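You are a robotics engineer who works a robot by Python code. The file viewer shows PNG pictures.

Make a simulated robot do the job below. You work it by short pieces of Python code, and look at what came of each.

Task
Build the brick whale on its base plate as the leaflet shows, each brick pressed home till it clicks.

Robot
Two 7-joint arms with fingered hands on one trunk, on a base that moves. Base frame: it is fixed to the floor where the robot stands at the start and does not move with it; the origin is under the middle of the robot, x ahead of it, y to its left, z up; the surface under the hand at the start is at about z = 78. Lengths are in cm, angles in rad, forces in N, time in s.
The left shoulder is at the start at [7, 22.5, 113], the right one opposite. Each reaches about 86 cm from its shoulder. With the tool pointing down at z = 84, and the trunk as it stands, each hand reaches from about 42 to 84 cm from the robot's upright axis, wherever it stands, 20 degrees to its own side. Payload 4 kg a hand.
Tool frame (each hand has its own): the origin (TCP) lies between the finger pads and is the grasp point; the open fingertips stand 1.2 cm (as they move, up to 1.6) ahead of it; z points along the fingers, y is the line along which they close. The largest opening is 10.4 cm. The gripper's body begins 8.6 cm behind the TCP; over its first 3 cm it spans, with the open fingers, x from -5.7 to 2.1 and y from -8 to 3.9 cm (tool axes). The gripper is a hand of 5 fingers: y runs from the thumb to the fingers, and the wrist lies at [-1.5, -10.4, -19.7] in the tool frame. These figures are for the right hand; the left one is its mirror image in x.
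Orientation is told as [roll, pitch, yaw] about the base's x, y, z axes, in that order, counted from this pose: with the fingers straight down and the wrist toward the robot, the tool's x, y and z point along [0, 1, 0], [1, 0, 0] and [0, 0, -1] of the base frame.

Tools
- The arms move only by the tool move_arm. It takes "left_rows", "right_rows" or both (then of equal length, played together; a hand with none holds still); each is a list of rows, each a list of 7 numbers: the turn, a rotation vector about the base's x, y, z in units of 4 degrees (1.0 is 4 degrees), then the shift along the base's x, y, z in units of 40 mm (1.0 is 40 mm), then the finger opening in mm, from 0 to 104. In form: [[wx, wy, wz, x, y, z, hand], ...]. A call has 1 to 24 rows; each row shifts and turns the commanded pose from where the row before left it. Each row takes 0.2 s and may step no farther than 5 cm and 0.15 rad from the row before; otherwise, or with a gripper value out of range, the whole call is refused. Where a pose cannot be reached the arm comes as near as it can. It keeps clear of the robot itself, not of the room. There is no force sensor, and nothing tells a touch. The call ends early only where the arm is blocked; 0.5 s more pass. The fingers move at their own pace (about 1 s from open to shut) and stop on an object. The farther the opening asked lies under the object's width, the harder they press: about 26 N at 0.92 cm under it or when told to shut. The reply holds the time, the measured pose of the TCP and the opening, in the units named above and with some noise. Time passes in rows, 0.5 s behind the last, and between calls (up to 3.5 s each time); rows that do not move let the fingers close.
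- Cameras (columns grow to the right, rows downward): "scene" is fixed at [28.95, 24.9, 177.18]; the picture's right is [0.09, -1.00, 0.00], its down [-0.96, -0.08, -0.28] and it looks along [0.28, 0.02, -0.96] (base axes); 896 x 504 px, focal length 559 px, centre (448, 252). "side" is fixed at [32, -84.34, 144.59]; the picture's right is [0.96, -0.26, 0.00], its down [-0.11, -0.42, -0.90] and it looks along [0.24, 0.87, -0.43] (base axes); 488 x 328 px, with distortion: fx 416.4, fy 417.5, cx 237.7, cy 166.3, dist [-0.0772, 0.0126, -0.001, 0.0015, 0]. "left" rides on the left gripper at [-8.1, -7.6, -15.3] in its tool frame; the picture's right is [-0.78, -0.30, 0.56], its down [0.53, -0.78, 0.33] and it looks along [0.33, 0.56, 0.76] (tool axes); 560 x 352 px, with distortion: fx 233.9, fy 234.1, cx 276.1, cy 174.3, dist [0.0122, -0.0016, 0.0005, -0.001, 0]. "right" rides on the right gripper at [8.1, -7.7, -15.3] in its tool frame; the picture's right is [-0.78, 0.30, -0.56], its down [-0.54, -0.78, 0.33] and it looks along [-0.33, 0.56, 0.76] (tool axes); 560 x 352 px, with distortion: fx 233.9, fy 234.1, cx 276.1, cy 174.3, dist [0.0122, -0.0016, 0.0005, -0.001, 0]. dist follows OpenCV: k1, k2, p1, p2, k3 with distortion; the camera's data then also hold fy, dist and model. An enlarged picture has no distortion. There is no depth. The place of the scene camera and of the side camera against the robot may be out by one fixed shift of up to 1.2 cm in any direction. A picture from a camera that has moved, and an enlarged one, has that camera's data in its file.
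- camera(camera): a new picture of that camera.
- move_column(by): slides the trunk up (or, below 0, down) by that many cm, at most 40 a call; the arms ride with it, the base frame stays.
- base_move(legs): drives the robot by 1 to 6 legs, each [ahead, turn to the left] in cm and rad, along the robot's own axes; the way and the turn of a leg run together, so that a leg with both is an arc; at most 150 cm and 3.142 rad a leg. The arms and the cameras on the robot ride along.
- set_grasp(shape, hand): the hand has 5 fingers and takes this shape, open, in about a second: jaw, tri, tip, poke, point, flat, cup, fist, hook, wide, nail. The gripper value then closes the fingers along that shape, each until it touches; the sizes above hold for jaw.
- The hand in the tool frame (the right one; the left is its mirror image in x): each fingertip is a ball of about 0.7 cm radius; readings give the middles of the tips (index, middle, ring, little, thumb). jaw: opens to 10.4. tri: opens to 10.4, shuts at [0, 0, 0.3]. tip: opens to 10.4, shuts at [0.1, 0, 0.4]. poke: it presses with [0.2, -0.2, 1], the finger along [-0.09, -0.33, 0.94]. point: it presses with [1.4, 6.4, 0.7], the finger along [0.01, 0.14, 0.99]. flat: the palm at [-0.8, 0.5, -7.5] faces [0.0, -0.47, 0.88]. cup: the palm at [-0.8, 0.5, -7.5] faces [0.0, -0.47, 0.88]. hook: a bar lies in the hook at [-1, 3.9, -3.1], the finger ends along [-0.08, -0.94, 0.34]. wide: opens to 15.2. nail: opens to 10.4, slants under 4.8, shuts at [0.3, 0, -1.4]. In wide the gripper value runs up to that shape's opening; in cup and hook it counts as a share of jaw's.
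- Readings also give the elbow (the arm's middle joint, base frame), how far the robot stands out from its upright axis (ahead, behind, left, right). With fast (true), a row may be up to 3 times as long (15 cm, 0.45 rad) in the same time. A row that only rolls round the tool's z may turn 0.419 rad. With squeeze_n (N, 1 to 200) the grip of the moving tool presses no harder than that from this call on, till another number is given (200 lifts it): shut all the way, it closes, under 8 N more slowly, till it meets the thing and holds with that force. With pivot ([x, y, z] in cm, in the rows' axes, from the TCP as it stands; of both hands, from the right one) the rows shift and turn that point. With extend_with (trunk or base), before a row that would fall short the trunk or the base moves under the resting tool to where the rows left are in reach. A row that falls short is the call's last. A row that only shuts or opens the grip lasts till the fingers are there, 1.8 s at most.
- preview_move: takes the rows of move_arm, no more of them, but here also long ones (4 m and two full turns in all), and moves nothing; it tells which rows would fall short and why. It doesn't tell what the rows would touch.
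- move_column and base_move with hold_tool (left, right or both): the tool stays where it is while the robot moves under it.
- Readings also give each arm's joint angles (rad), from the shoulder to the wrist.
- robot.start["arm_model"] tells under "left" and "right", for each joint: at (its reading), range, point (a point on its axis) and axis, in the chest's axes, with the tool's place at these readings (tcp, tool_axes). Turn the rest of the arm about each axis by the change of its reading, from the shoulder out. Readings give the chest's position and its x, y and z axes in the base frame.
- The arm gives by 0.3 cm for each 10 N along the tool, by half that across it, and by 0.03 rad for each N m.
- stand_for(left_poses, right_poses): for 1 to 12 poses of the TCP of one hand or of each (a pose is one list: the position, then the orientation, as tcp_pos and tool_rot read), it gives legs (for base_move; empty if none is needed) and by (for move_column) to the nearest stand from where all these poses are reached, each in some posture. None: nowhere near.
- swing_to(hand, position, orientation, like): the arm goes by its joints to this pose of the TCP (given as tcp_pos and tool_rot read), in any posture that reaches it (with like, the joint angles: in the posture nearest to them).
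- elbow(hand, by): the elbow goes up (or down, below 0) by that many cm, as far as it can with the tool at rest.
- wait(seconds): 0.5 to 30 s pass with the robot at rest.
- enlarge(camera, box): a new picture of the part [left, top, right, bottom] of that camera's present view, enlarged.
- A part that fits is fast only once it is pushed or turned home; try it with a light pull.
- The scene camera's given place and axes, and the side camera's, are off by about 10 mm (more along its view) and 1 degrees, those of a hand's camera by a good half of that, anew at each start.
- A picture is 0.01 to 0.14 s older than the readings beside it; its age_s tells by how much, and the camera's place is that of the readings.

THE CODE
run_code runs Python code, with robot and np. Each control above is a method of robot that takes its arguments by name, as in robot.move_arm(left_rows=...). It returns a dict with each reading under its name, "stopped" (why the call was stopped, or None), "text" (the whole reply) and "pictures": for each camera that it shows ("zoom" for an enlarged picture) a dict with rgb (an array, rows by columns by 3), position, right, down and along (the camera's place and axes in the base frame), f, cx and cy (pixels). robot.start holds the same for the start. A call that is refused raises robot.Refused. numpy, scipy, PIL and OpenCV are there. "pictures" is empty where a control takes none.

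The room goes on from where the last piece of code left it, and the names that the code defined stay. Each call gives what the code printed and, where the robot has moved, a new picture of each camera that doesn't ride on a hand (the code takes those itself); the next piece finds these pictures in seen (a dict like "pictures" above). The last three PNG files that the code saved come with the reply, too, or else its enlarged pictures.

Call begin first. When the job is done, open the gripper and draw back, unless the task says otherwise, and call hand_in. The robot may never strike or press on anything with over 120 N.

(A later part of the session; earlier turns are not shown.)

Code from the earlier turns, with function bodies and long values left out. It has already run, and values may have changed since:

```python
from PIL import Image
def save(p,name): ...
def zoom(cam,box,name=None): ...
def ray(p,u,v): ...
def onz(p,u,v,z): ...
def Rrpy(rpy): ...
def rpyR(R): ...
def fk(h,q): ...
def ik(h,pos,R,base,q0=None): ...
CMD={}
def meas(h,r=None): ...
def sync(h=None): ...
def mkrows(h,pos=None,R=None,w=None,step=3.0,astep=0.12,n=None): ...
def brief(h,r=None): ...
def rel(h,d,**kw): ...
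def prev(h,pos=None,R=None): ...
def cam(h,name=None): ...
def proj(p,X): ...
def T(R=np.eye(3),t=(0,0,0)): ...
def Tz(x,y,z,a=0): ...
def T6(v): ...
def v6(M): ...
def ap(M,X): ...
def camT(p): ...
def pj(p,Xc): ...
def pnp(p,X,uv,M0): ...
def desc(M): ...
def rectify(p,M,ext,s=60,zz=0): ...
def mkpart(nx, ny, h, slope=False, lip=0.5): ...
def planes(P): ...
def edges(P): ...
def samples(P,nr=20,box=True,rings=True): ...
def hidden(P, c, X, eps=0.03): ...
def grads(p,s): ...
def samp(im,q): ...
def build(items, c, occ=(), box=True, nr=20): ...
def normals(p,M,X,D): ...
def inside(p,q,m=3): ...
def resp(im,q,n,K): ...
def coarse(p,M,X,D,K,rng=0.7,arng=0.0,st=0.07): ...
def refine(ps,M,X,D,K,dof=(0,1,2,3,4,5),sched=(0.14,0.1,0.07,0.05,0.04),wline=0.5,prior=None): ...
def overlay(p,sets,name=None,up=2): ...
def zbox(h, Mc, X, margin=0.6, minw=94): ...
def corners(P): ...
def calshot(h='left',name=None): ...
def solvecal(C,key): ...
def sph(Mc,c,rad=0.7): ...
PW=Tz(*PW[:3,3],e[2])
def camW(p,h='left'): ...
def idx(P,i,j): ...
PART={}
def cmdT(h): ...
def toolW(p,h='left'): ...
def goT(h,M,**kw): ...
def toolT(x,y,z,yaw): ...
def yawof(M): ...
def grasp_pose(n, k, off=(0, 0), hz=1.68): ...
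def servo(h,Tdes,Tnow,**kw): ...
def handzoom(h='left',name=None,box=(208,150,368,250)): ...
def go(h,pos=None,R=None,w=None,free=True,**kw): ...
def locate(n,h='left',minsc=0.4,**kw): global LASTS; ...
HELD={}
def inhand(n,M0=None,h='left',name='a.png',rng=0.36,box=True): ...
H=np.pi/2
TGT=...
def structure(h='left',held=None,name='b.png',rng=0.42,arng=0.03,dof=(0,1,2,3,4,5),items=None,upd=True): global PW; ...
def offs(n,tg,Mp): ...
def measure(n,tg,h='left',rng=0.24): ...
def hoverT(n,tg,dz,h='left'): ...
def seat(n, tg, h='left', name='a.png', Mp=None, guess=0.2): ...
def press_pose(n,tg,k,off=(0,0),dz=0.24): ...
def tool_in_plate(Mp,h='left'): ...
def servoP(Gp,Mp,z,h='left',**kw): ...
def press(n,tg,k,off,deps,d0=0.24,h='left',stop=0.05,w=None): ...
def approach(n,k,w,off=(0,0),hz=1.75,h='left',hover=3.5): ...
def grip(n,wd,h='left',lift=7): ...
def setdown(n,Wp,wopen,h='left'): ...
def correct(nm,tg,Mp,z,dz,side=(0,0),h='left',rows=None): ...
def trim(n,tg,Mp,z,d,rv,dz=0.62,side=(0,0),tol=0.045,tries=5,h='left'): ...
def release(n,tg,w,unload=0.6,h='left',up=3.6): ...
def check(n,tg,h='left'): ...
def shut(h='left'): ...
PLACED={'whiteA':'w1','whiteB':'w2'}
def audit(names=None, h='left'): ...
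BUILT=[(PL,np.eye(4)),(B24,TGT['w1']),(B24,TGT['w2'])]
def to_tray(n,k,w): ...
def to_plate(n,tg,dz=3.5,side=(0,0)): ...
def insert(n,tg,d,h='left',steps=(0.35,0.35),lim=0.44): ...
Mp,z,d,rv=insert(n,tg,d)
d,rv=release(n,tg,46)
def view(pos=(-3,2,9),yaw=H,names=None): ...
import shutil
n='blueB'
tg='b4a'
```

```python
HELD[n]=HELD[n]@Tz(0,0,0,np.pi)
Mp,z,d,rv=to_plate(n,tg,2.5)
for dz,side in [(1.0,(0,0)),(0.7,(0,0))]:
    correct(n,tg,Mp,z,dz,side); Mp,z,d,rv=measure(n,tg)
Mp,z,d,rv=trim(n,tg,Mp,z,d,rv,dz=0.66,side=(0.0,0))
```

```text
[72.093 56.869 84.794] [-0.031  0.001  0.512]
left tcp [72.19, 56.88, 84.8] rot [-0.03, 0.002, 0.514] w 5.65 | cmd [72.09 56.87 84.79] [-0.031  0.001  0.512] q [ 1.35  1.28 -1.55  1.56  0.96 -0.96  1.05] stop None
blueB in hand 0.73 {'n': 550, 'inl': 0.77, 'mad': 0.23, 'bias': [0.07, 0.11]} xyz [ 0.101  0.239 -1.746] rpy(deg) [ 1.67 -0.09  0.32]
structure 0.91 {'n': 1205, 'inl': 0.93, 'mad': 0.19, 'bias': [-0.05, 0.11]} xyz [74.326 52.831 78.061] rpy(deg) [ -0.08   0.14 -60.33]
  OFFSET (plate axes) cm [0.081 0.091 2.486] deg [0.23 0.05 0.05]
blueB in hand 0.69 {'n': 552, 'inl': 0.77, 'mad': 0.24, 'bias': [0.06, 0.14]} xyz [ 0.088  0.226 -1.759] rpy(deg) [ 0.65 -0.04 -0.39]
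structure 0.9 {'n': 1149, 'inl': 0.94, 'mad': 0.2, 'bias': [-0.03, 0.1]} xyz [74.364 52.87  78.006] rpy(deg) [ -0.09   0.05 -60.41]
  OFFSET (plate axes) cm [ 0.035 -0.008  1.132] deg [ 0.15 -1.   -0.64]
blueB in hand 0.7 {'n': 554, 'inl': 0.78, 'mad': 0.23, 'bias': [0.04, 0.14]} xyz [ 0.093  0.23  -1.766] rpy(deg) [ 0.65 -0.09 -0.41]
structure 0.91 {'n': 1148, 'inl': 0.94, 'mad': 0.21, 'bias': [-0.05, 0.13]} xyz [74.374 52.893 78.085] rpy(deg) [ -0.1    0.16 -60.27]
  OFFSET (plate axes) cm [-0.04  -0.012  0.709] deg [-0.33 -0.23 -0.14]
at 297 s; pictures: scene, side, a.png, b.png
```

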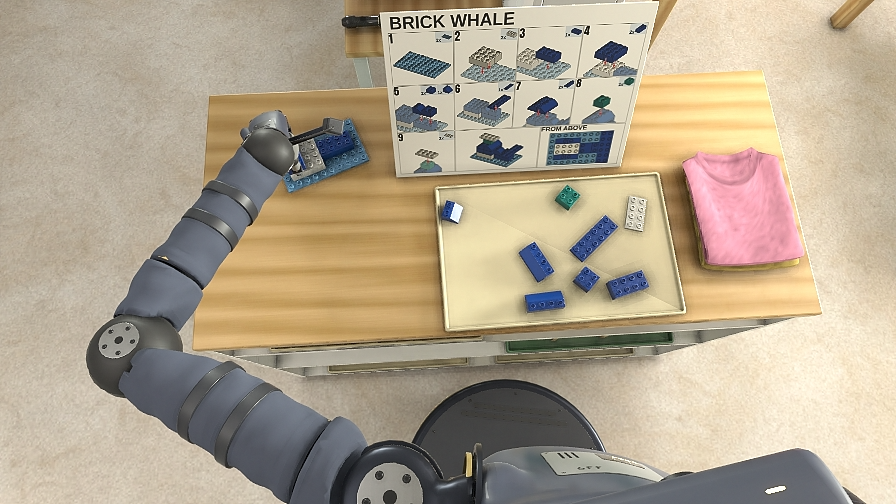

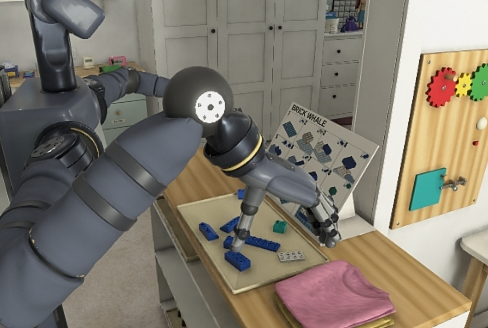

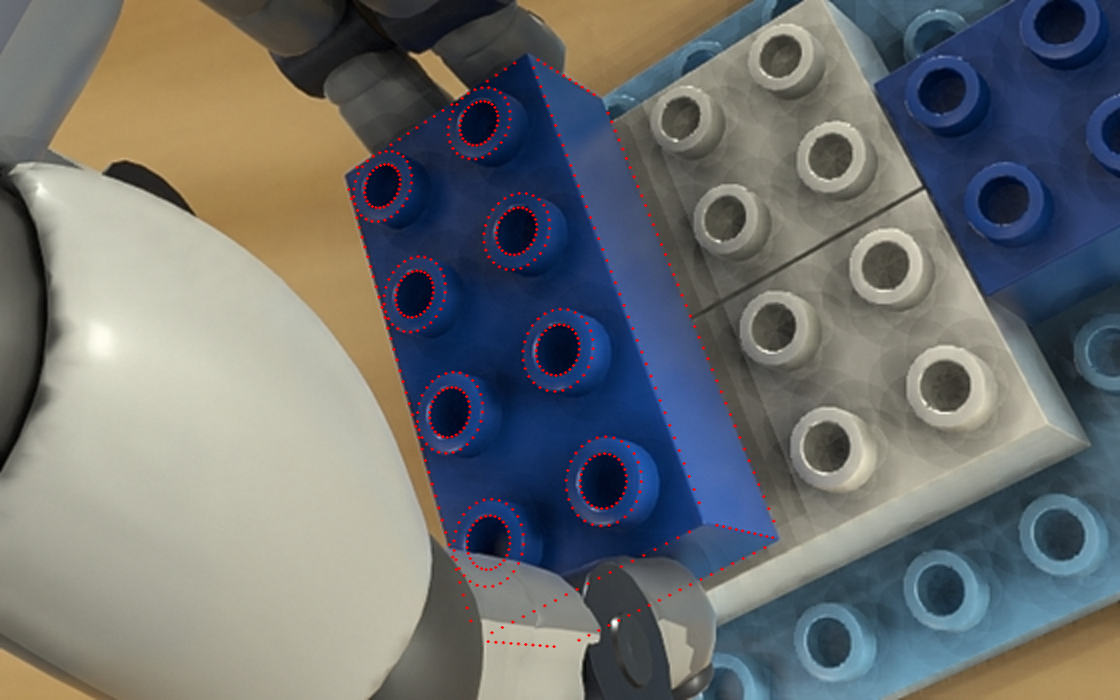

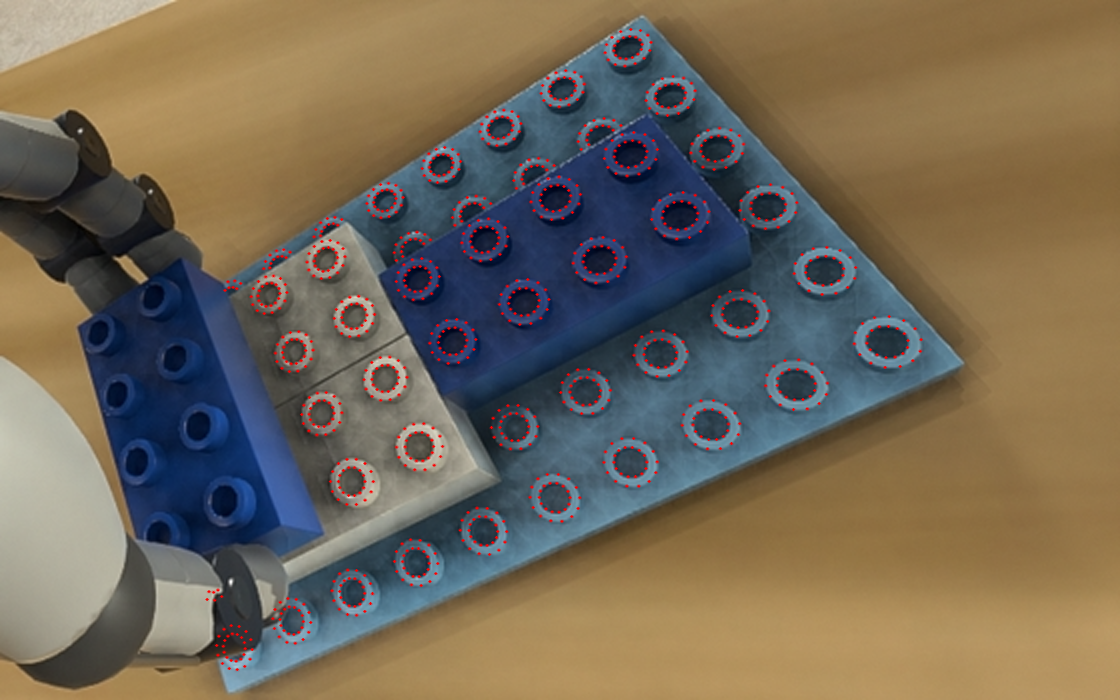

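```python
Mp,z,d,rv=insert(n,tg,d)
assert d[2]<0.4
d,rv=release(n,tg,78); shut()
press(n,tg,0,(-0.1,0.15),[1.0,1.7,2.2,2.6],d0=0.2,stop=0.025)
```

```text
blueB in hand 0.71 {'n': 557, 'inl': 0.8, 'mad': 0.23, 'bias': [0.06, 0.14]} xyz [ 0.085  0.216 -1.744] rpy(deg) [ 1.5  -0.31  0.73]
structure 0.7 {'n': 1141, 'inl': 0.94, 'mad': 0.2, 'bias': [-0.05, 0.1]} xyz [74.38  52.948 77.933] rpy(deg) [ -0.09   0.13 -59.46]
  OFFSET (plate axes) cm [-0.049  0.029  0.304] deg [-0.05  0.64  0.12]
blueB in hand 0.74 {'n': 567, 'inl': 0.81, 'mad': 0.23, 'bias': [0.07, 0.16]} xyz [ 0.066  0.224 -1.703] rpy(deg) [ 1.48 -0.17  0.57]
structure 0.88 {'n': 1138, 'inl': 0.94, 'mad': 0.2, 'bias': [-0.05, 0.1]} xyz [74.549 52.734 78.037] rpy(deg) [ -0.11   0.08 -59.43]
  OFFSET (plate axes) cm [-0.054  0.043  0.267] deg [ 0.02  0.52 -0.01]
blueB in hand 0.73 {'n': 556, 'inl': 0.81, 'mad': 0.21, 'bias': [0.07, 0.14]} xyz [ 0.069  0.22  -1.641] rpy(deg) [ 1.56 -0.32  0.61]
structure 0.91 {'n': 1143, 'inl': 0.94, 'mad': 0.2, 'bias': [-0.04, 0.1]} xyz [74.354 52.781 78.091] rpy(deg) [ -0.1   0.1 -59.5]
  OFFSET (plate axes) cm [-0.057  0.037  0.263] deg [ 0.19  0.45 -0.  ]
structure 0.92 {'n': 1141, 'inl': 0.93, 'mad': 0.21, 'bias': [-0.05, 0.1]} xyz [74.354 52.783 78.093] rpy(deg) [ -0.08   0.1  -59.5 ]
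structure 0.82 {'n': 1163, 'inl': 0.94, 'mad': 0.19, 'bias': [-0.06, 0.12]} xyz [74.153 52.911 77.903] rpy(deg) [ -0.11   0.13 -60.02]
blueB in hand 0.81 {'n': 607, 'inl': 0.88, 'mad': 0.21, 'bias': [0.06, 0.23]} xyz [-0.058  0.248 -5.426] rpy(deg) [ 1.42 -0.54  0.03]
  OFFSET (plate axes) cm [-0.041  0.027  0.279] deg [0.16 0.56 0.  ]
[[-0.85, 0.22, 0.39], [0.9, -0.02, 0.37], [2.39, -0.56, -6.42], [3.53, -0.55, -6.92], [-0.03, -0.2, 0.11]]
structure 0.95 {'n': 1181, 'inl': 0.95, 'mad': 0.19, 'bias': [-0.04, 0.11]} xyz [74.152 52.913 77.901] rpy(deg) [ -0.15   0.1  -60.02]
structure 0.88 {'n': 1178, 'inl': 0.93, 'mad': 0.2, 'bias': [-0.02, 0.11]} xyz [74.03  52.859 78.06 ] rpy(deg) [ -0.29   0.1  -59.98]
structure 0.73 {'n': 1262, 'inl': 0.81, 'mad': 0.21, 'bias': [-0.04, 0.11]} xyz [74.326 52.86  78.083] rpy(deg) [ -0.15   0.14 -60.02]
blueB in hand 0.38 {'n': 400, 'inl': 0.54, 'mad': 0.31, 'bias': [-0.0, 0.09]} xyz [ 0.129 -0.108 -3.169] rpy(deg) [ 0.66 -0.03 -0.06]
  OFFSET (plate axes) cm [-0.044  0.029  0.28 ] deg [0.53 0.38 0.01]
dep 1.0 tool [-4.967 -0.129  5.923] chest [13.57, 7.18, 112.89] [[-0.83, -0.04, 0.27], [0.87, -0.04, 0.26]] [-0.04, -0.09, 0.08]
structure 0.93 {'n': 1163, 'inl': 0.96, 'mad': 0.2, 'bias': [-0.05, 0.12]} xyz [74.095 52.848 78.035] rpy(deg) [ -0.16   0.02 -60.12]
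blueB in hand 0.38 {'n': 398, 'inl': 0.54, 'mad': 0.29, 'bias': [0.05, 0.13]} xyz [ 0.064 -0.086 -3.152] rpy(deg) [ 0.5   0.52 -0.15]
  OFFSET (plate axes) cm [-0.042  0.031  0.25 ] deg [ 0.24  0.22 -0.01]
dep 1.7 tool [-4.944 -0.075  5.875] chest [13.6, 7.21, 112.86] [[-0.83, -0.04, 0.27], [0.87, -0.04, 0.26]] [-0.04, -0.09, 0.08]
structure 0.93 {'n': 1165, 'inl': 0.96, 'mad': 0.2, 'bias': [-0.03, 0.11]} xyz [74.216 52.892 77.989] rpy(deg) [ -0.08   0.12 -60.02]
blueB in hand 0.32 {'n': 392, 'inl': 0.54, 'mad': 0.31, 'bias': [0.01, 0.17]} xyz [ 0.07  -0.077 -3.144] rpy(deg) [ 0.72  0.34 -0.07]
  OFFSET (plate axes) cm [-0.041  0.03  -0.023] deg [ 0.6   0.45 -0.02]
dep 2.2 tool [-4.934 -0.092  5.593] chest [13.59, 7.16, 112.86] [[-0.83, -0.04, 0.27], [0.88, 0.0, 0.19]] [-0.04, -0.09, 0.08]
at 317 s; pictures: scene, side, b.png, a.png
```

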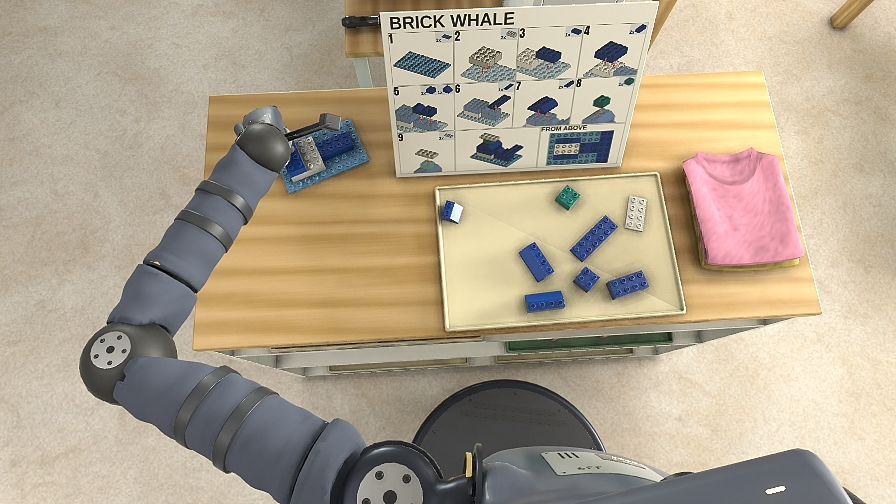

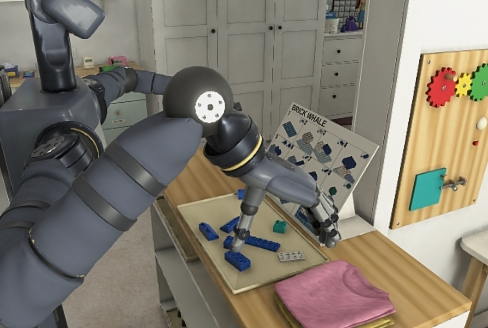

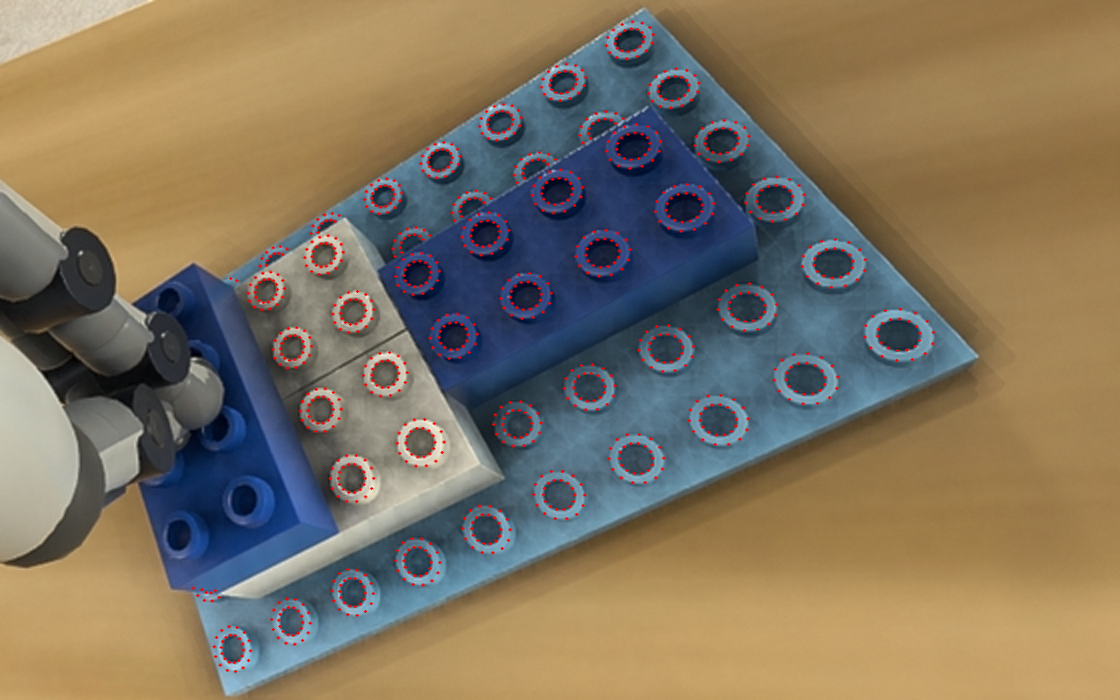

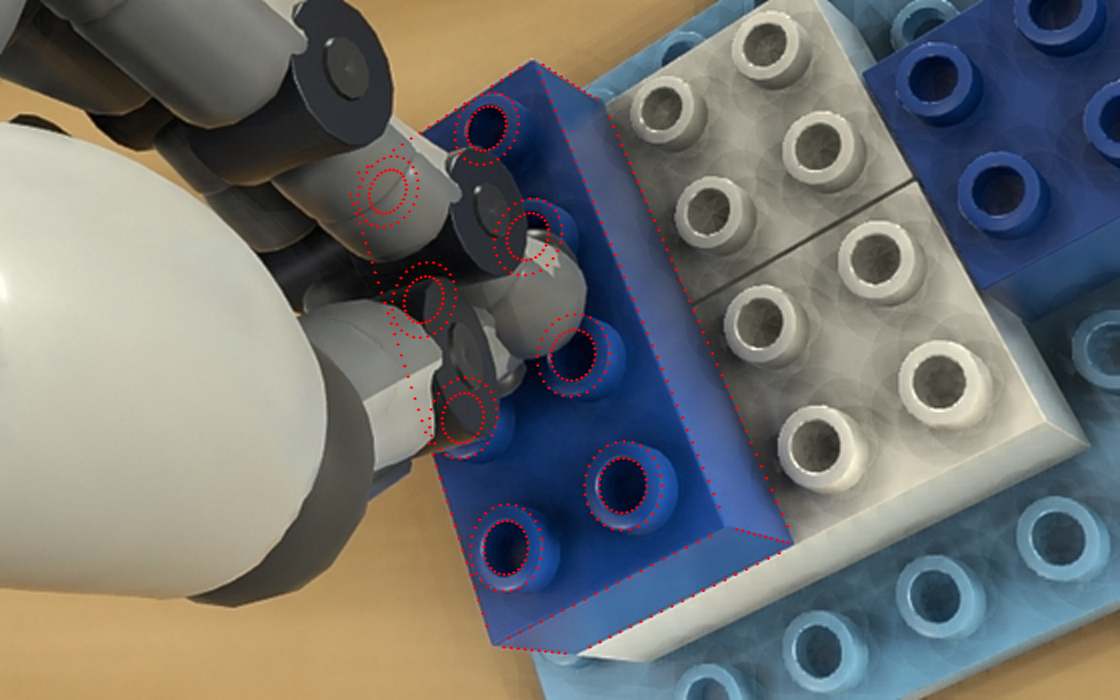

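```python
PLACED[n]=tg; BUILT.append((PART[n],TGT[tg]))
view((-5,2,10));
n='blueC'; tg='b4b'
to_tray(n,0,78); approach(n,0,78,hz=1.75); grip(n,64)
```

```text
plate 0.92 {'n': 891, 'inl': 0.96, 'mad': 0.18, 'bias': [-0.04, 0.16]} xyz [74.232 52.896 78.074] rpy(deg) [  0.37   0.07 -59.92]
   whiteA w1 d [-0.025  0.058 -0.07 ] deg [ 0.36  0.13 -0.13] 296 0.99
   whiteB w2 d [-0.008  0.003  0.028] deg [-0.33  0.09 -0.1 ] 352 0.91
   blueA b3 d [0.013 0.037 0.023] deg [ 0.6  -0.49 -0.15] 583 0.91
   blueB b4a d [-0.035  0.026 -0.002] deg [-0.29  0.5   0.09] 598 0.84
left tcp [54.79, -1.09, 91.22] rot [0.0, 0.009, -1.148] w 7.67 | cmd [54.46 -1.5  91.  ] [ 0.     0.    -1.152] q [ 1.49  0.39 -1.56  2.03  1.16 -1.04  0.59] stop None
blueC 0.85 {'n': 309, 'inl': 0.93, 'mad': 0.22, 'bias': [-0.09, 0.42]} xyz [54.515 -4.619 78.345] rpy(deg) [  0.     0.   -66.02]
yaw [ 0.     0.    -1.152]
blueC 0.86 {'n': 309, 'inl': 0.93, 'mad': 0.19, 'bias': [0.0, 0.22]} xyz [54.426 -4.649 78.474] rpy(deg) [  0.     0.   -66.05]
blueC 0.73 {'n': 288, 'inl': 0.87, 'mad': 0.2, 'bias': [-0.06, 0.19]} xyz [54.575 -4.555 78.464] rpy(deg) [  0.    -0.   -65.96]
left tcp [54.46, -4.66, 80.03] rot [0.003, -0.003, -1.155] w 7.67 | cmd [54.52 -4.69 80.01] [-0.004 -0.    -1.154] q [ 1.29  0.27 -1.7   1.88  0.87 -0.91  0.65] stop None
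blueC in hand 0.64 {'n': 556, 'inl': 0.83, 'mad': 0.23, 'bias': [-0.07, 0.26]} xyz [ 0.04   0.195 -1.782] rpy(deg) [0.3  0.01 0.12]
5.73 [[-0.85, 3.71, 0.44], [0.93, 3.59, 0.34], [2.48, -0.74, -5.77], [3.58, -0.74, -6.41], [0.01, -3.59, 0.28]]
left tcp [54.39, -4.44, 87.32] rot [-0.002, 0.004, -1.152] w 5.69 | cmd [54.52 -4.69 87.01] [-0.004 -0.    -1.154] q [ 1.43  0.28 -1.62  1.95  1.05 -1.    0.64] stop None
blueC in hand 0.66 {'n': 543, 'inl': 0.79, 'mad': 0.2, 'bias': [-0.04, 0.23]} xyz [ 0.044  0.177 -1.755] rpy(deg) [ 0.05 -0.06  1.08]
at 337 s; pictures: scene, side, a.png, b.png, c.png
```

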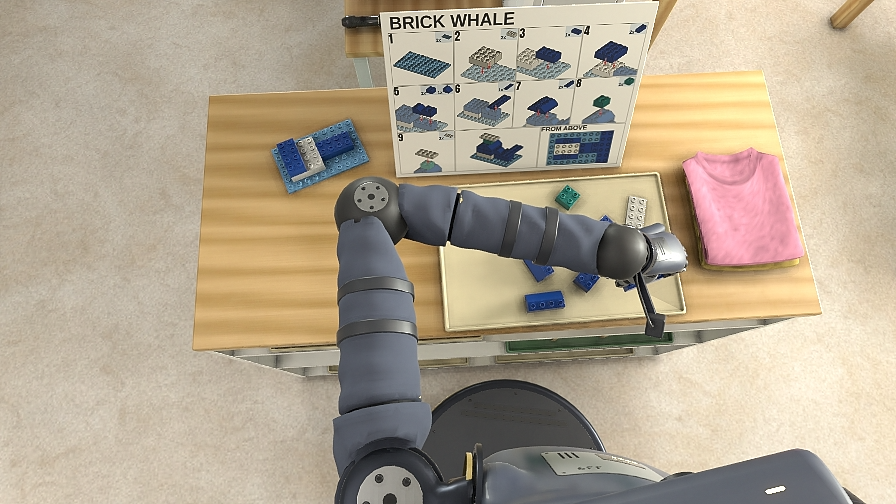

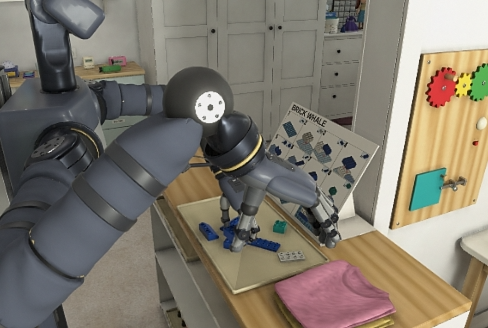

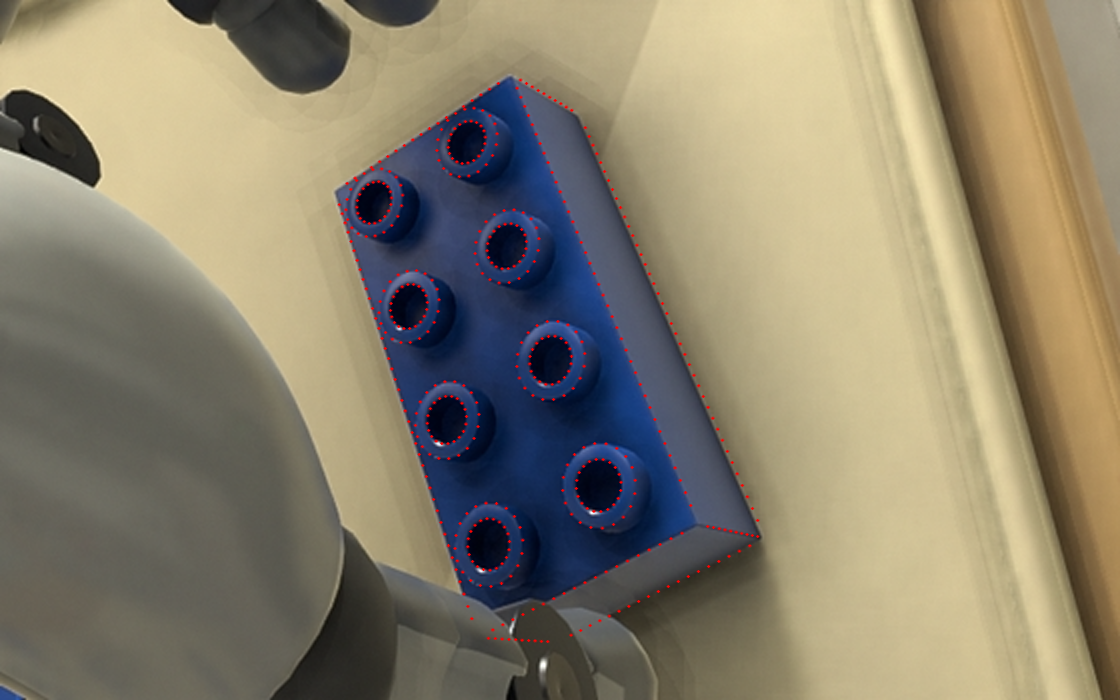

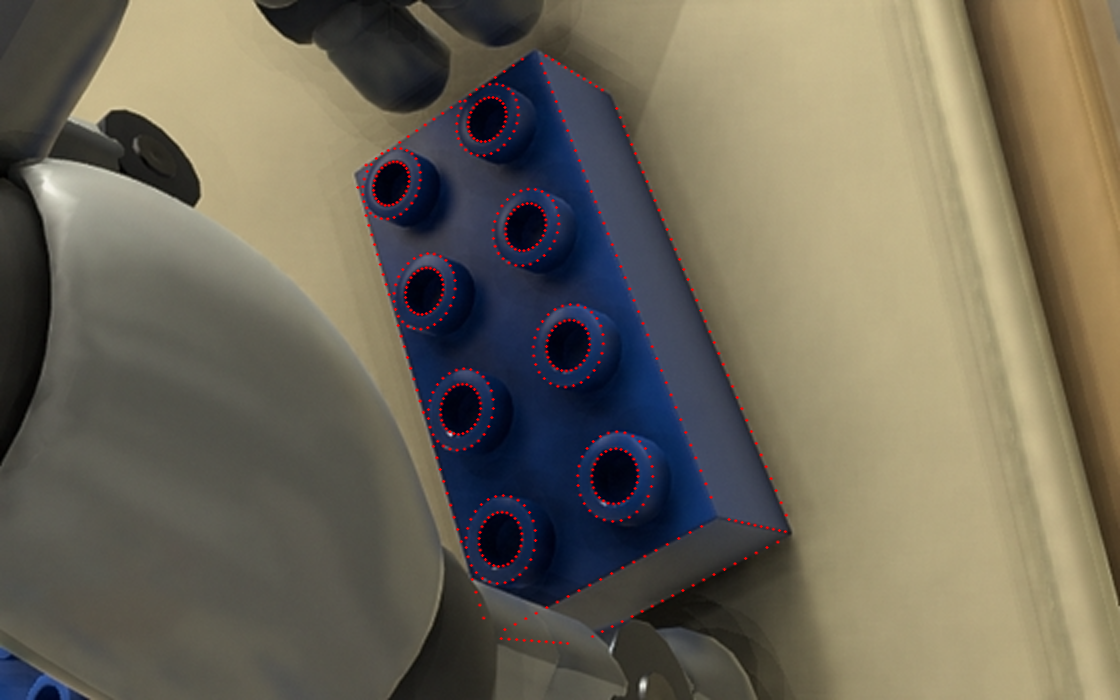

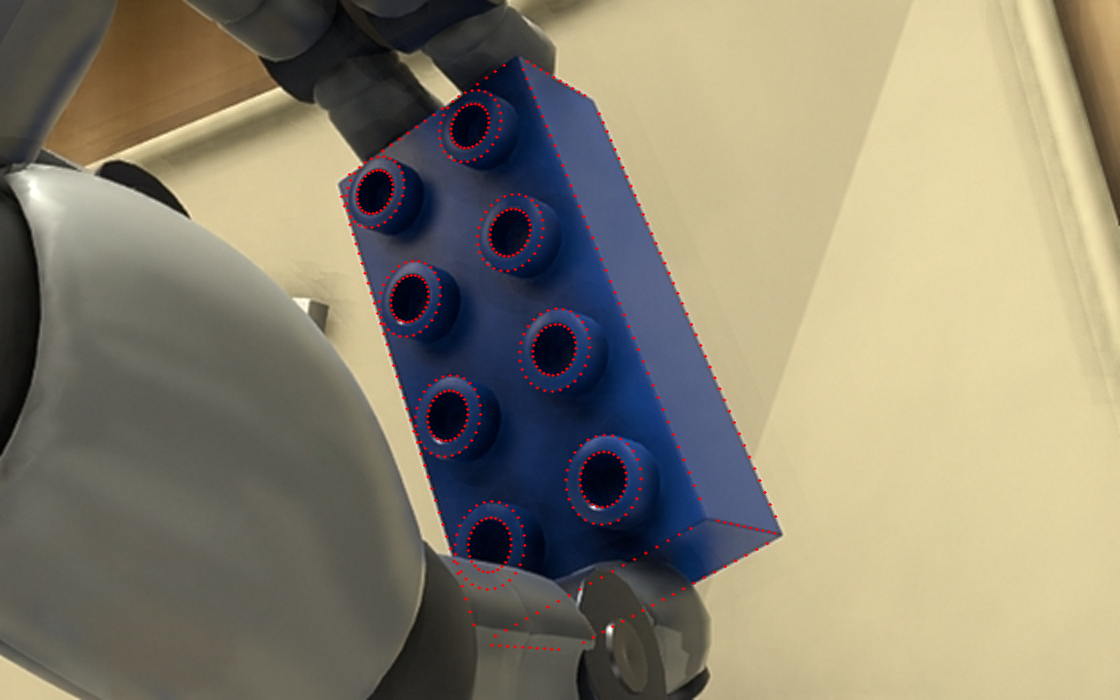

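```python
Mp,z,d,rv=to_plate(n,tg,3.5,(0.4,0))
for dz,side in [(1.3,(0.4,0)),(0.8,(0.1,0)),(0.68,(0.0,0))]:
    correct(n,tg,Mp,z,dz,side); Mp,z,d,rv=measure(n,tg)
Mp,z,d,rv=trim(n,tg,Mp,z,d,rv,dz=0.66,side=(-0.01,0.015))
```

```text
[73.665 53.758 85.72 ] [-0.001  0.001  0.504]
left tcp [73.65, 53.92, 85.96] rot [0.002, 0.002, 0.504] w 5.73 | cmd [73.66 53.76 85.72] [-0.001  0.001  0.504] q [ 1.39  1.21 -1.55  1.58  0.94 -1.06  1.08] stop None
blueC in hand 0.7 {'n': 529, 'inl': 0.75, 'mad': 0.27, 'bias': [0.07, 0.12]} xyz [ 0.058  0.222 -1.775] rpy(deg) [ 0.45  0.17 -0.17]
structure 0.84 {'n': 1024, 'inl': 0.88, 'mad': 0.18, 'bias': [-0.0, 0.14]} xyz [74.213 52.88  78.112] rpy(deg) [ -0.19  -0.09 -60.  ]
  OFFSET (plate axes) cm [ 0.302 -0.061  3.68 ] deg [-0.1   0.72 -1.32]
blueC in hand 0.72 {'n': 536, 'inl': 0.77, 'mad': 0.28, 'bias': [0.07, 0.19]} xyz [ 0.038  0.131 -1.763] rpy(deg) [ 0.44 -0.12  1.01]
structure 0.85 {'n': 910, 'inl': 0.88, 'mad': 0.2, 'bias': [-0.02, 0.17]} xyz [74.306 52.945 78.031] rpy(deg) [ -0.08  -0.13 -59.99]
  OFFSET (plate axes) cm [ 0.552 -0.032  1.429] deg [0.34 0.12 1.33]
blueC in hand 0.72 {'n': 539, 'inl': 0.8, 'mad': 0.28, 'bias': [0.05, 0.16]} xyz [ 0.039  0.139 -1.763] rpy(deg) [ 0.62 -0.13  1.03]
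structure 0.87 {'n': 920, 'inl': 0.91, 'mad': 0.21, 'bias': [-0.04, 0.16]} xyz [74.269 52.896 78.002] rpy(deg) [ -0.17  -0.07 -59.96]
  OFFSET (plate axes) cm [-0.054  0.079  0.725] deg [ 0.11 -0.12 -0.14]
blueC in hand 0.73 {'n': 535, 'inl': 0.79, 'mad': 0.27, 'bias': [0.05, 0.15]} xyz [ 0.037  0.145 -1.759] rpy(deg) [ 0.76 -0.12  1.09]
structure 0.84 {'n': 900, 'inl': 0.89, 'mad': 0.2, 'bias': [-0.02, 0.13]} xyz [74.209 52.934 78.038] rpy(deg) [ -0.14  -0.08 -60.04]
  OFFSET (plate axes) cm [-0.073 -0.071  0.638] deg [-0.34  0.26 -0.06]
blueC in hand 0.74 {'n': 540, 'inl': 0.79, 'mad': 0.27, 'bias': [0.08, 0.21]} xyz [ 0.04   0.192 -1.735] rpy(deg) [1.17 0.2  0.74]
structure 0.86 {'n': 898, 'inl': 0.9, 'mad': 0.2, 'bias': [-0.02, 0.16]} xyz [74.313 52.912 78.065] rpy(deg) [ -0.13  -0.18 -60.02]
  OFFSET (plate axes) cm [-0.032  0.003  0.668] deg [-0.66  0.69 -0.44]
at 352 s; pictures: scene, side, a.png, b.png
```

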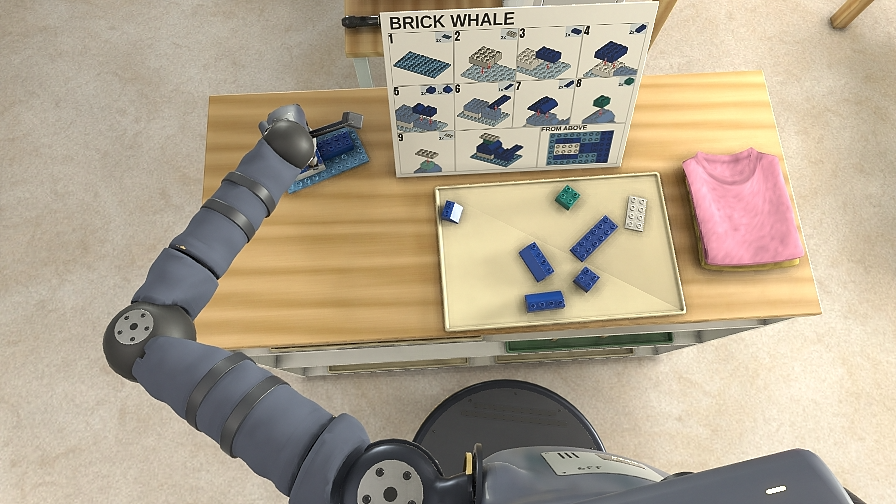

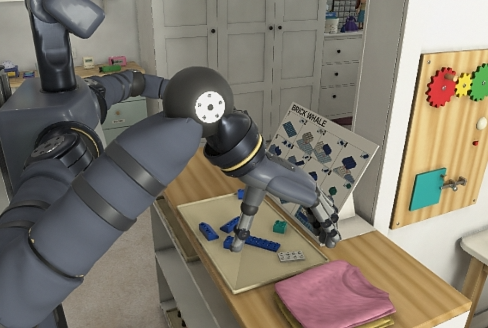

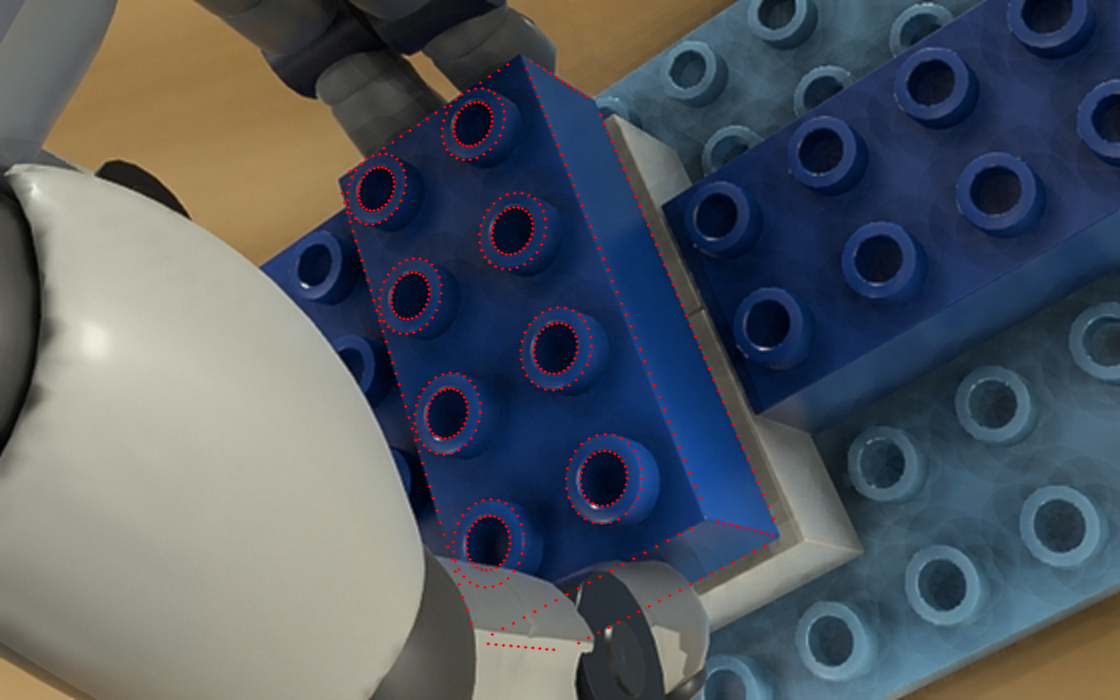

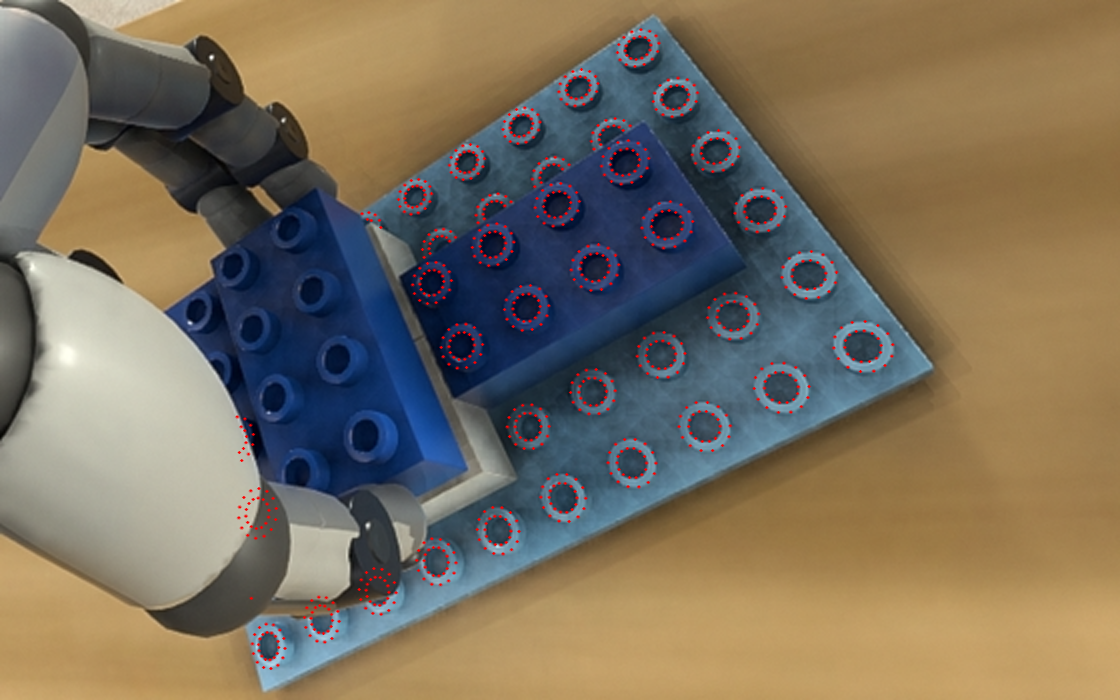

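```python
Mp,z,d,rv=insert(n,tg,d)
assert d[2]<0.4
d,rv=release(n,tg,78); shut()
press(n,tg,0,(-0.05,0.08),[1.0,1.7,2.2,2.6],d0=0.2,stop=0.025)
```

```text
blueC in hand 0.74 {'n': 543, 'inl': 0.81, 'mad': 0.25, 'bias': [0.08, 0.2]} xyz [ 0.061  0.202 -1.747] rpy(deg) [ 1.5  -0.06  0.9 ]
structure 0.86 {'n': 904, 'inl': 0.9, 'mad': 0.2, 'bias': [-0.04, 0.15]} xyz [74.414 52.915 78.081] rpy(deg) [ -0.05  -0.09 -60.14]
  OFFSET (plate axes) cm [-0.062  0.03   0.343] deg [-0.34  0.97 -0.07]
blueC in hand 0.76 {'n': 546, 'inl': 0.8, 'mad': 0.26, 'bias': [0.03, 0.15]} xyz [ 0.055  0.228 -1.718] rpy(deg) [ 2.02 -0.2   0.95]
structure 0.87 {'n': 902, 'inl': 0.92, 'mad': 0.21, 'bias': [-0.04, 0.16]} xyz [74.352 52.843 77.946] rpy(deg) [ -0.18  -0.04 -60.21]
  OFFSET (plate axes) cm [-0.06   0.039  0.281] deg [-0.03  1.44 -0.  ]
blueC in hand 0.76 {'n': 554, 'inl': 0.81, 'mad': 0.26, 'bias': [0.06, 0.21]} xyz [ 0.044  0.244 -1.666] rpy(deg) [ 2.3  -0.09  0.91]
structure 0.82 {'n': 897, 'inl': 0.91, 'mad': 0.2, 'bias': [-0.03, 0.16]} xyz [74.411 52.821 78.09 ] rpy(deg) [ -0.1   -0.19 -60.14]
  OFFSET (plate axes) cm [-0.057  0.033  0.285] deg [0.01 1.68 0.  ]
structure 0.88 {'n': 900, 'inl': 0.92, 'mad': 0.2, 'bias': [-0.04, 0.16]} xyz [74.412 52.821 78.091] rpy(deg) [ -0.1   -0.18 -60.14]
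structure 0.77 {'n': 1027, 'inl': 0.85, 'mad': 0.19, 'bias': [-0.01, 0.17]} xyz [74.159 52.846 78.126] rpy(deg) [ -0.15   0.03 -60.42]
blueC in hand 0.83 {'n': 601, 'inl': 0.88, 'mad': 0.23, 'bias': [0.09, 0.26]} xyz [-0.009  0.054 -5.274] rpy(deg) [ 2.09 -0.4   0.76]
  OFFSET (plate axes) cm [-0.04   0.028  0.269] deg [ 0.04  1.5  -0.  ]
[[-0.85, 0.23, 0.36], [0.98, -0.03, 0.19], [2.46, -0.76, -6.4], [3.6, -0.59, -6.95], [0.05, -0.15, 0.11]]
structure 0.85 {'n': 1052, 'inl': 0.88, 'mad': 0.2, 'bias': [-0.02, 0.18]} xyz [74.164 52.847 78.098] rpy(deg) [ -0.17  -0.07 -60.44]
structure 0.85 {'n': 1015, 'inl': 0.89, 'mad': 0.2, 'bias': [-0.02, 0.17]} xyz [74.117 52.842 78.017] rpy(deg) [ -0.28  -0.18 -60.33]
structure 0.83 {'n': 997, 'inl': 0.86, 'mad': 0.22, 'bias': [-0.03, 0.16]} xyz [74.213 52.853 78.063] rpy(deg) [ -0.24  -0.11 -60.39]
blueC in hand 0.36 {'n': 354, 'inl': 0.43, 'mad': 0.41, 'bias': [0.07, 0.12]} xyz [-0.057 -0.051 -3.135] rpy(deg) [1.97 1.73 0.6 ]
  OFFSET (plate axes) cm [ 0.048 -0.074  0.375] deg [-1.12  1.74  0.43]
dep 1.0 tool [-1.615 -0.051  5.986] chest [13.53, 7.24, 113.05] [[-0.83, -0.13, 0.28], [0.9, -0.04, 0.29]] [0.01, -0.4, 0.02]
structure 0.86 {'n': 953, 'inl': 0.93, 'mad': 0.2, 'bias': [-0.04, 0.16]} xyz [74.183 52.811 77.911] rpy(deg) [ -0.18  -0.12 -60.34]
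blueC in hand 0.38 {'n': 374, 'inl': 0.52, 'mad': 0.29, 'bias': [0.04, 0.14]} xyz [ 0.101  0.17  -3.146] rpy(deg) [1.36 0.   0.16]
  OFFSET (plate axes) cm [-0.039  0.029  0.019] deg [ 0.83  1.04 -0.04]
dep 1.7 tool [-1.488 -0.118  5.639] chest [13.6, 7.18, 113.02] [[-0.71, -0.11, 0.28], [1.01, 0.06, 0.35]] [0.17, -0.14, 0.06]
structure 0.89 {'n': 966, 'inl': 0.92, 'mad': 0.2, 'bias': [-0.04, 0.15]} xyz [74.195 52.82  77.936] rpy(deg) [ -0.26  -0.21 -60.43]
blueC in hand 0.37 {'n': 374, 'inl': 0.52, 'mad': 0.3, 'bias': [0.0, 0.12]} xyz [ 0.066  0.029 -3.163] rpy(deg) [1.42 0.24 0.03]
  OFFSET (plate axes) cm [-0.036  0.03   0.011] deg [ 0.89  0.99 -0.01]
dep 2.2 tool [-1.631 -0.098  5.648] chest [13.41, 7.09, 112.95] [[-0.76, -0.13, 0.31], [0.95, 0.04, 0.21]] [0.03, -0.22, 0.07]
structure 0.78 {'n': 968, 'inl': 0.91, 'mad': 0.2, 'bias': [-0.03, 0.18]} xyz [74.257 52.854 78.106] rpy(deg) [ -0.16  -0.08 -60.5 ]
blueC in hand 0.36 {'n': 367, 'inl': 0.51, 'mad': 0.34, 'bias': [0.0, 0.14]} xyz [ 0.068  0.033 -3.159] rpy(deg) [1.47 0.48 0.05]
  OFFSET (plate axes) cm [-0.042  0.031  0.012] deg [ 0.86  0.98 -0.  ]
dep 2.6 tool [-1.637 -0.11   5.644] chest [13.37, 7.05, 112.95] [[-0.95, -0.05, 0.37], [0.95, 0.04, 0.21]] [0.03, -0.22, 0.07]
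at 374 s; pictures: scene, side, b.png, a.png
```

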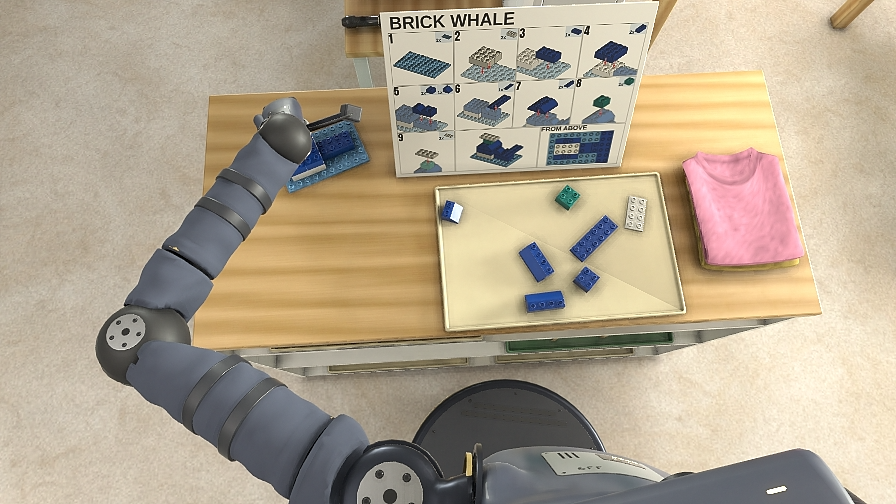

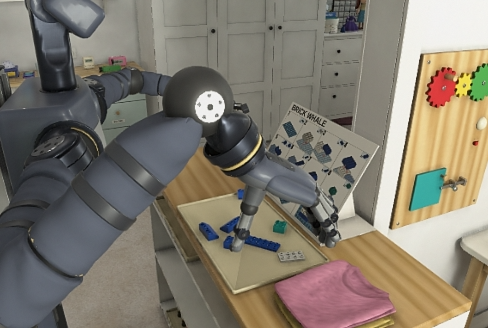

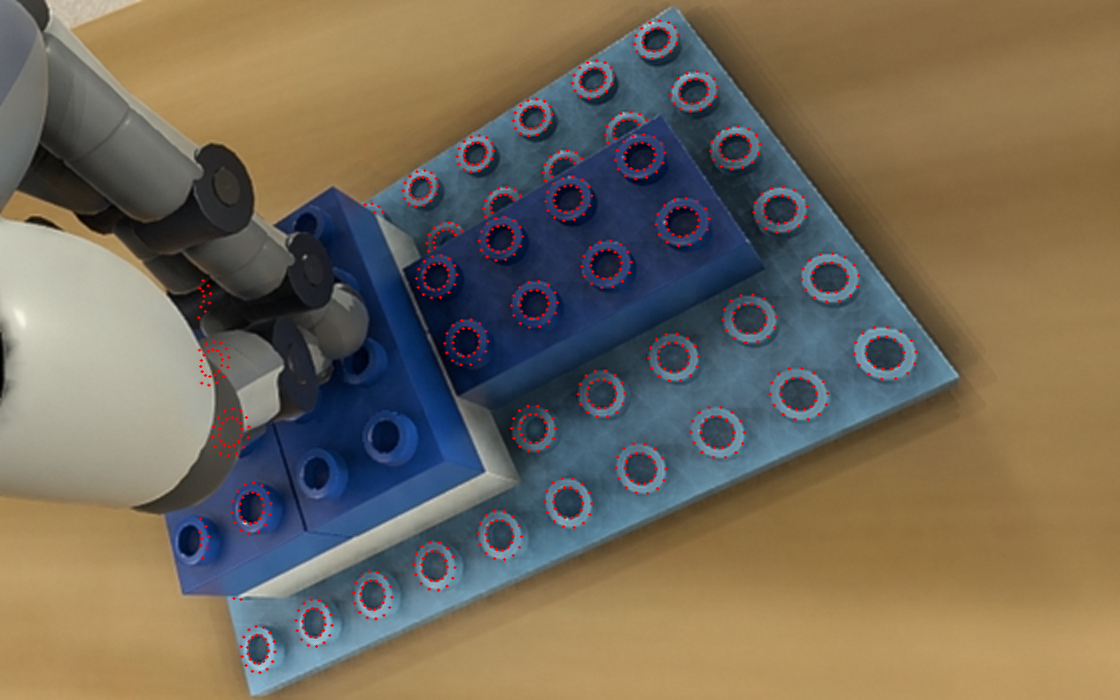

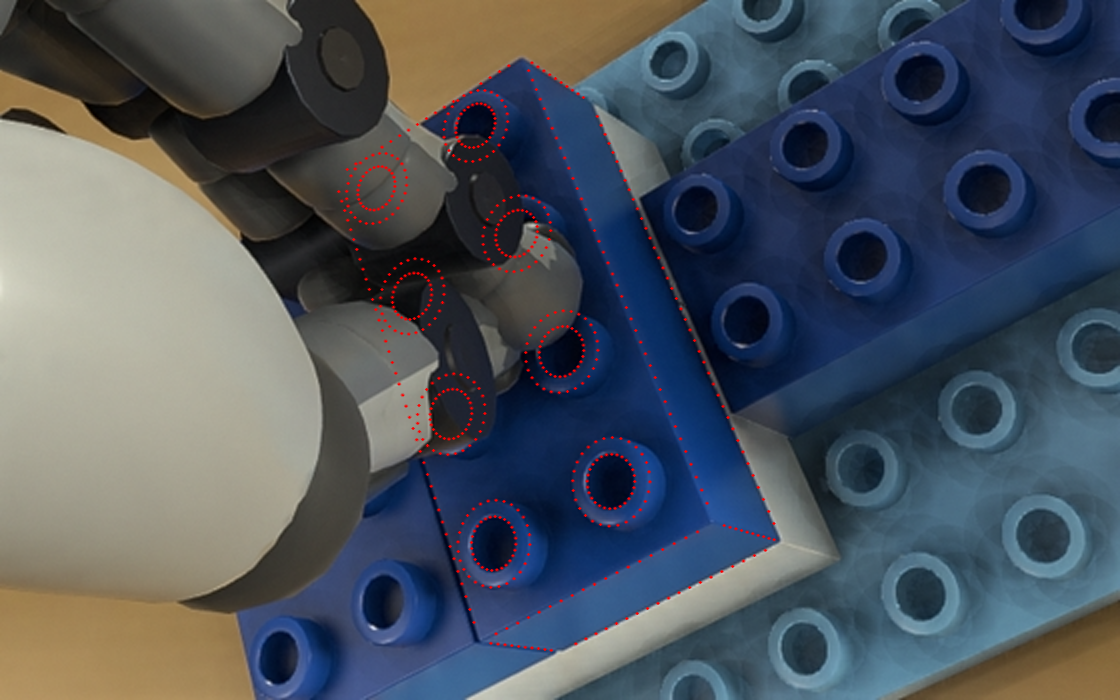

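```python
PLACED[n]=tg; BUILT.append((PART[n],TGT[tg]))
view((-5,1,9)); z=handzoom(name='b.png',box=(262,170,390,250))
```

```text
plate 0.91 {'n': 824, 'inl': 0.96, 'mad': 0.18, 'bias': [-0.04, 0.14]} xyz [74.368 52.763 78.023] rpy(deg) [  0.26   0.03 -60.29]
   whiteA w1 d [ 2.723 -8.955 23.839] deg [-21.66   5.49   3.74] 17 0.53
   whiteB w2 d [-0.001  0.001  0.05 ] deg [-0.4  -0.27 -0.07] 128 0.97
   blueA b3 d [0.008 0.002 0.026] deg [-0.15 -0.25 -0.14] 589 0.89
   blueB b4a d [-0.018  0.028 -0.007] deg [-0.07  0.03  0.05] 562 0.89
   blueC b4b d [-0.017  0.024  0.003] deg [0.05 0.18 0.06] 605 0.91
at 376 s; pictures: scene, side, a.png, b.png
```

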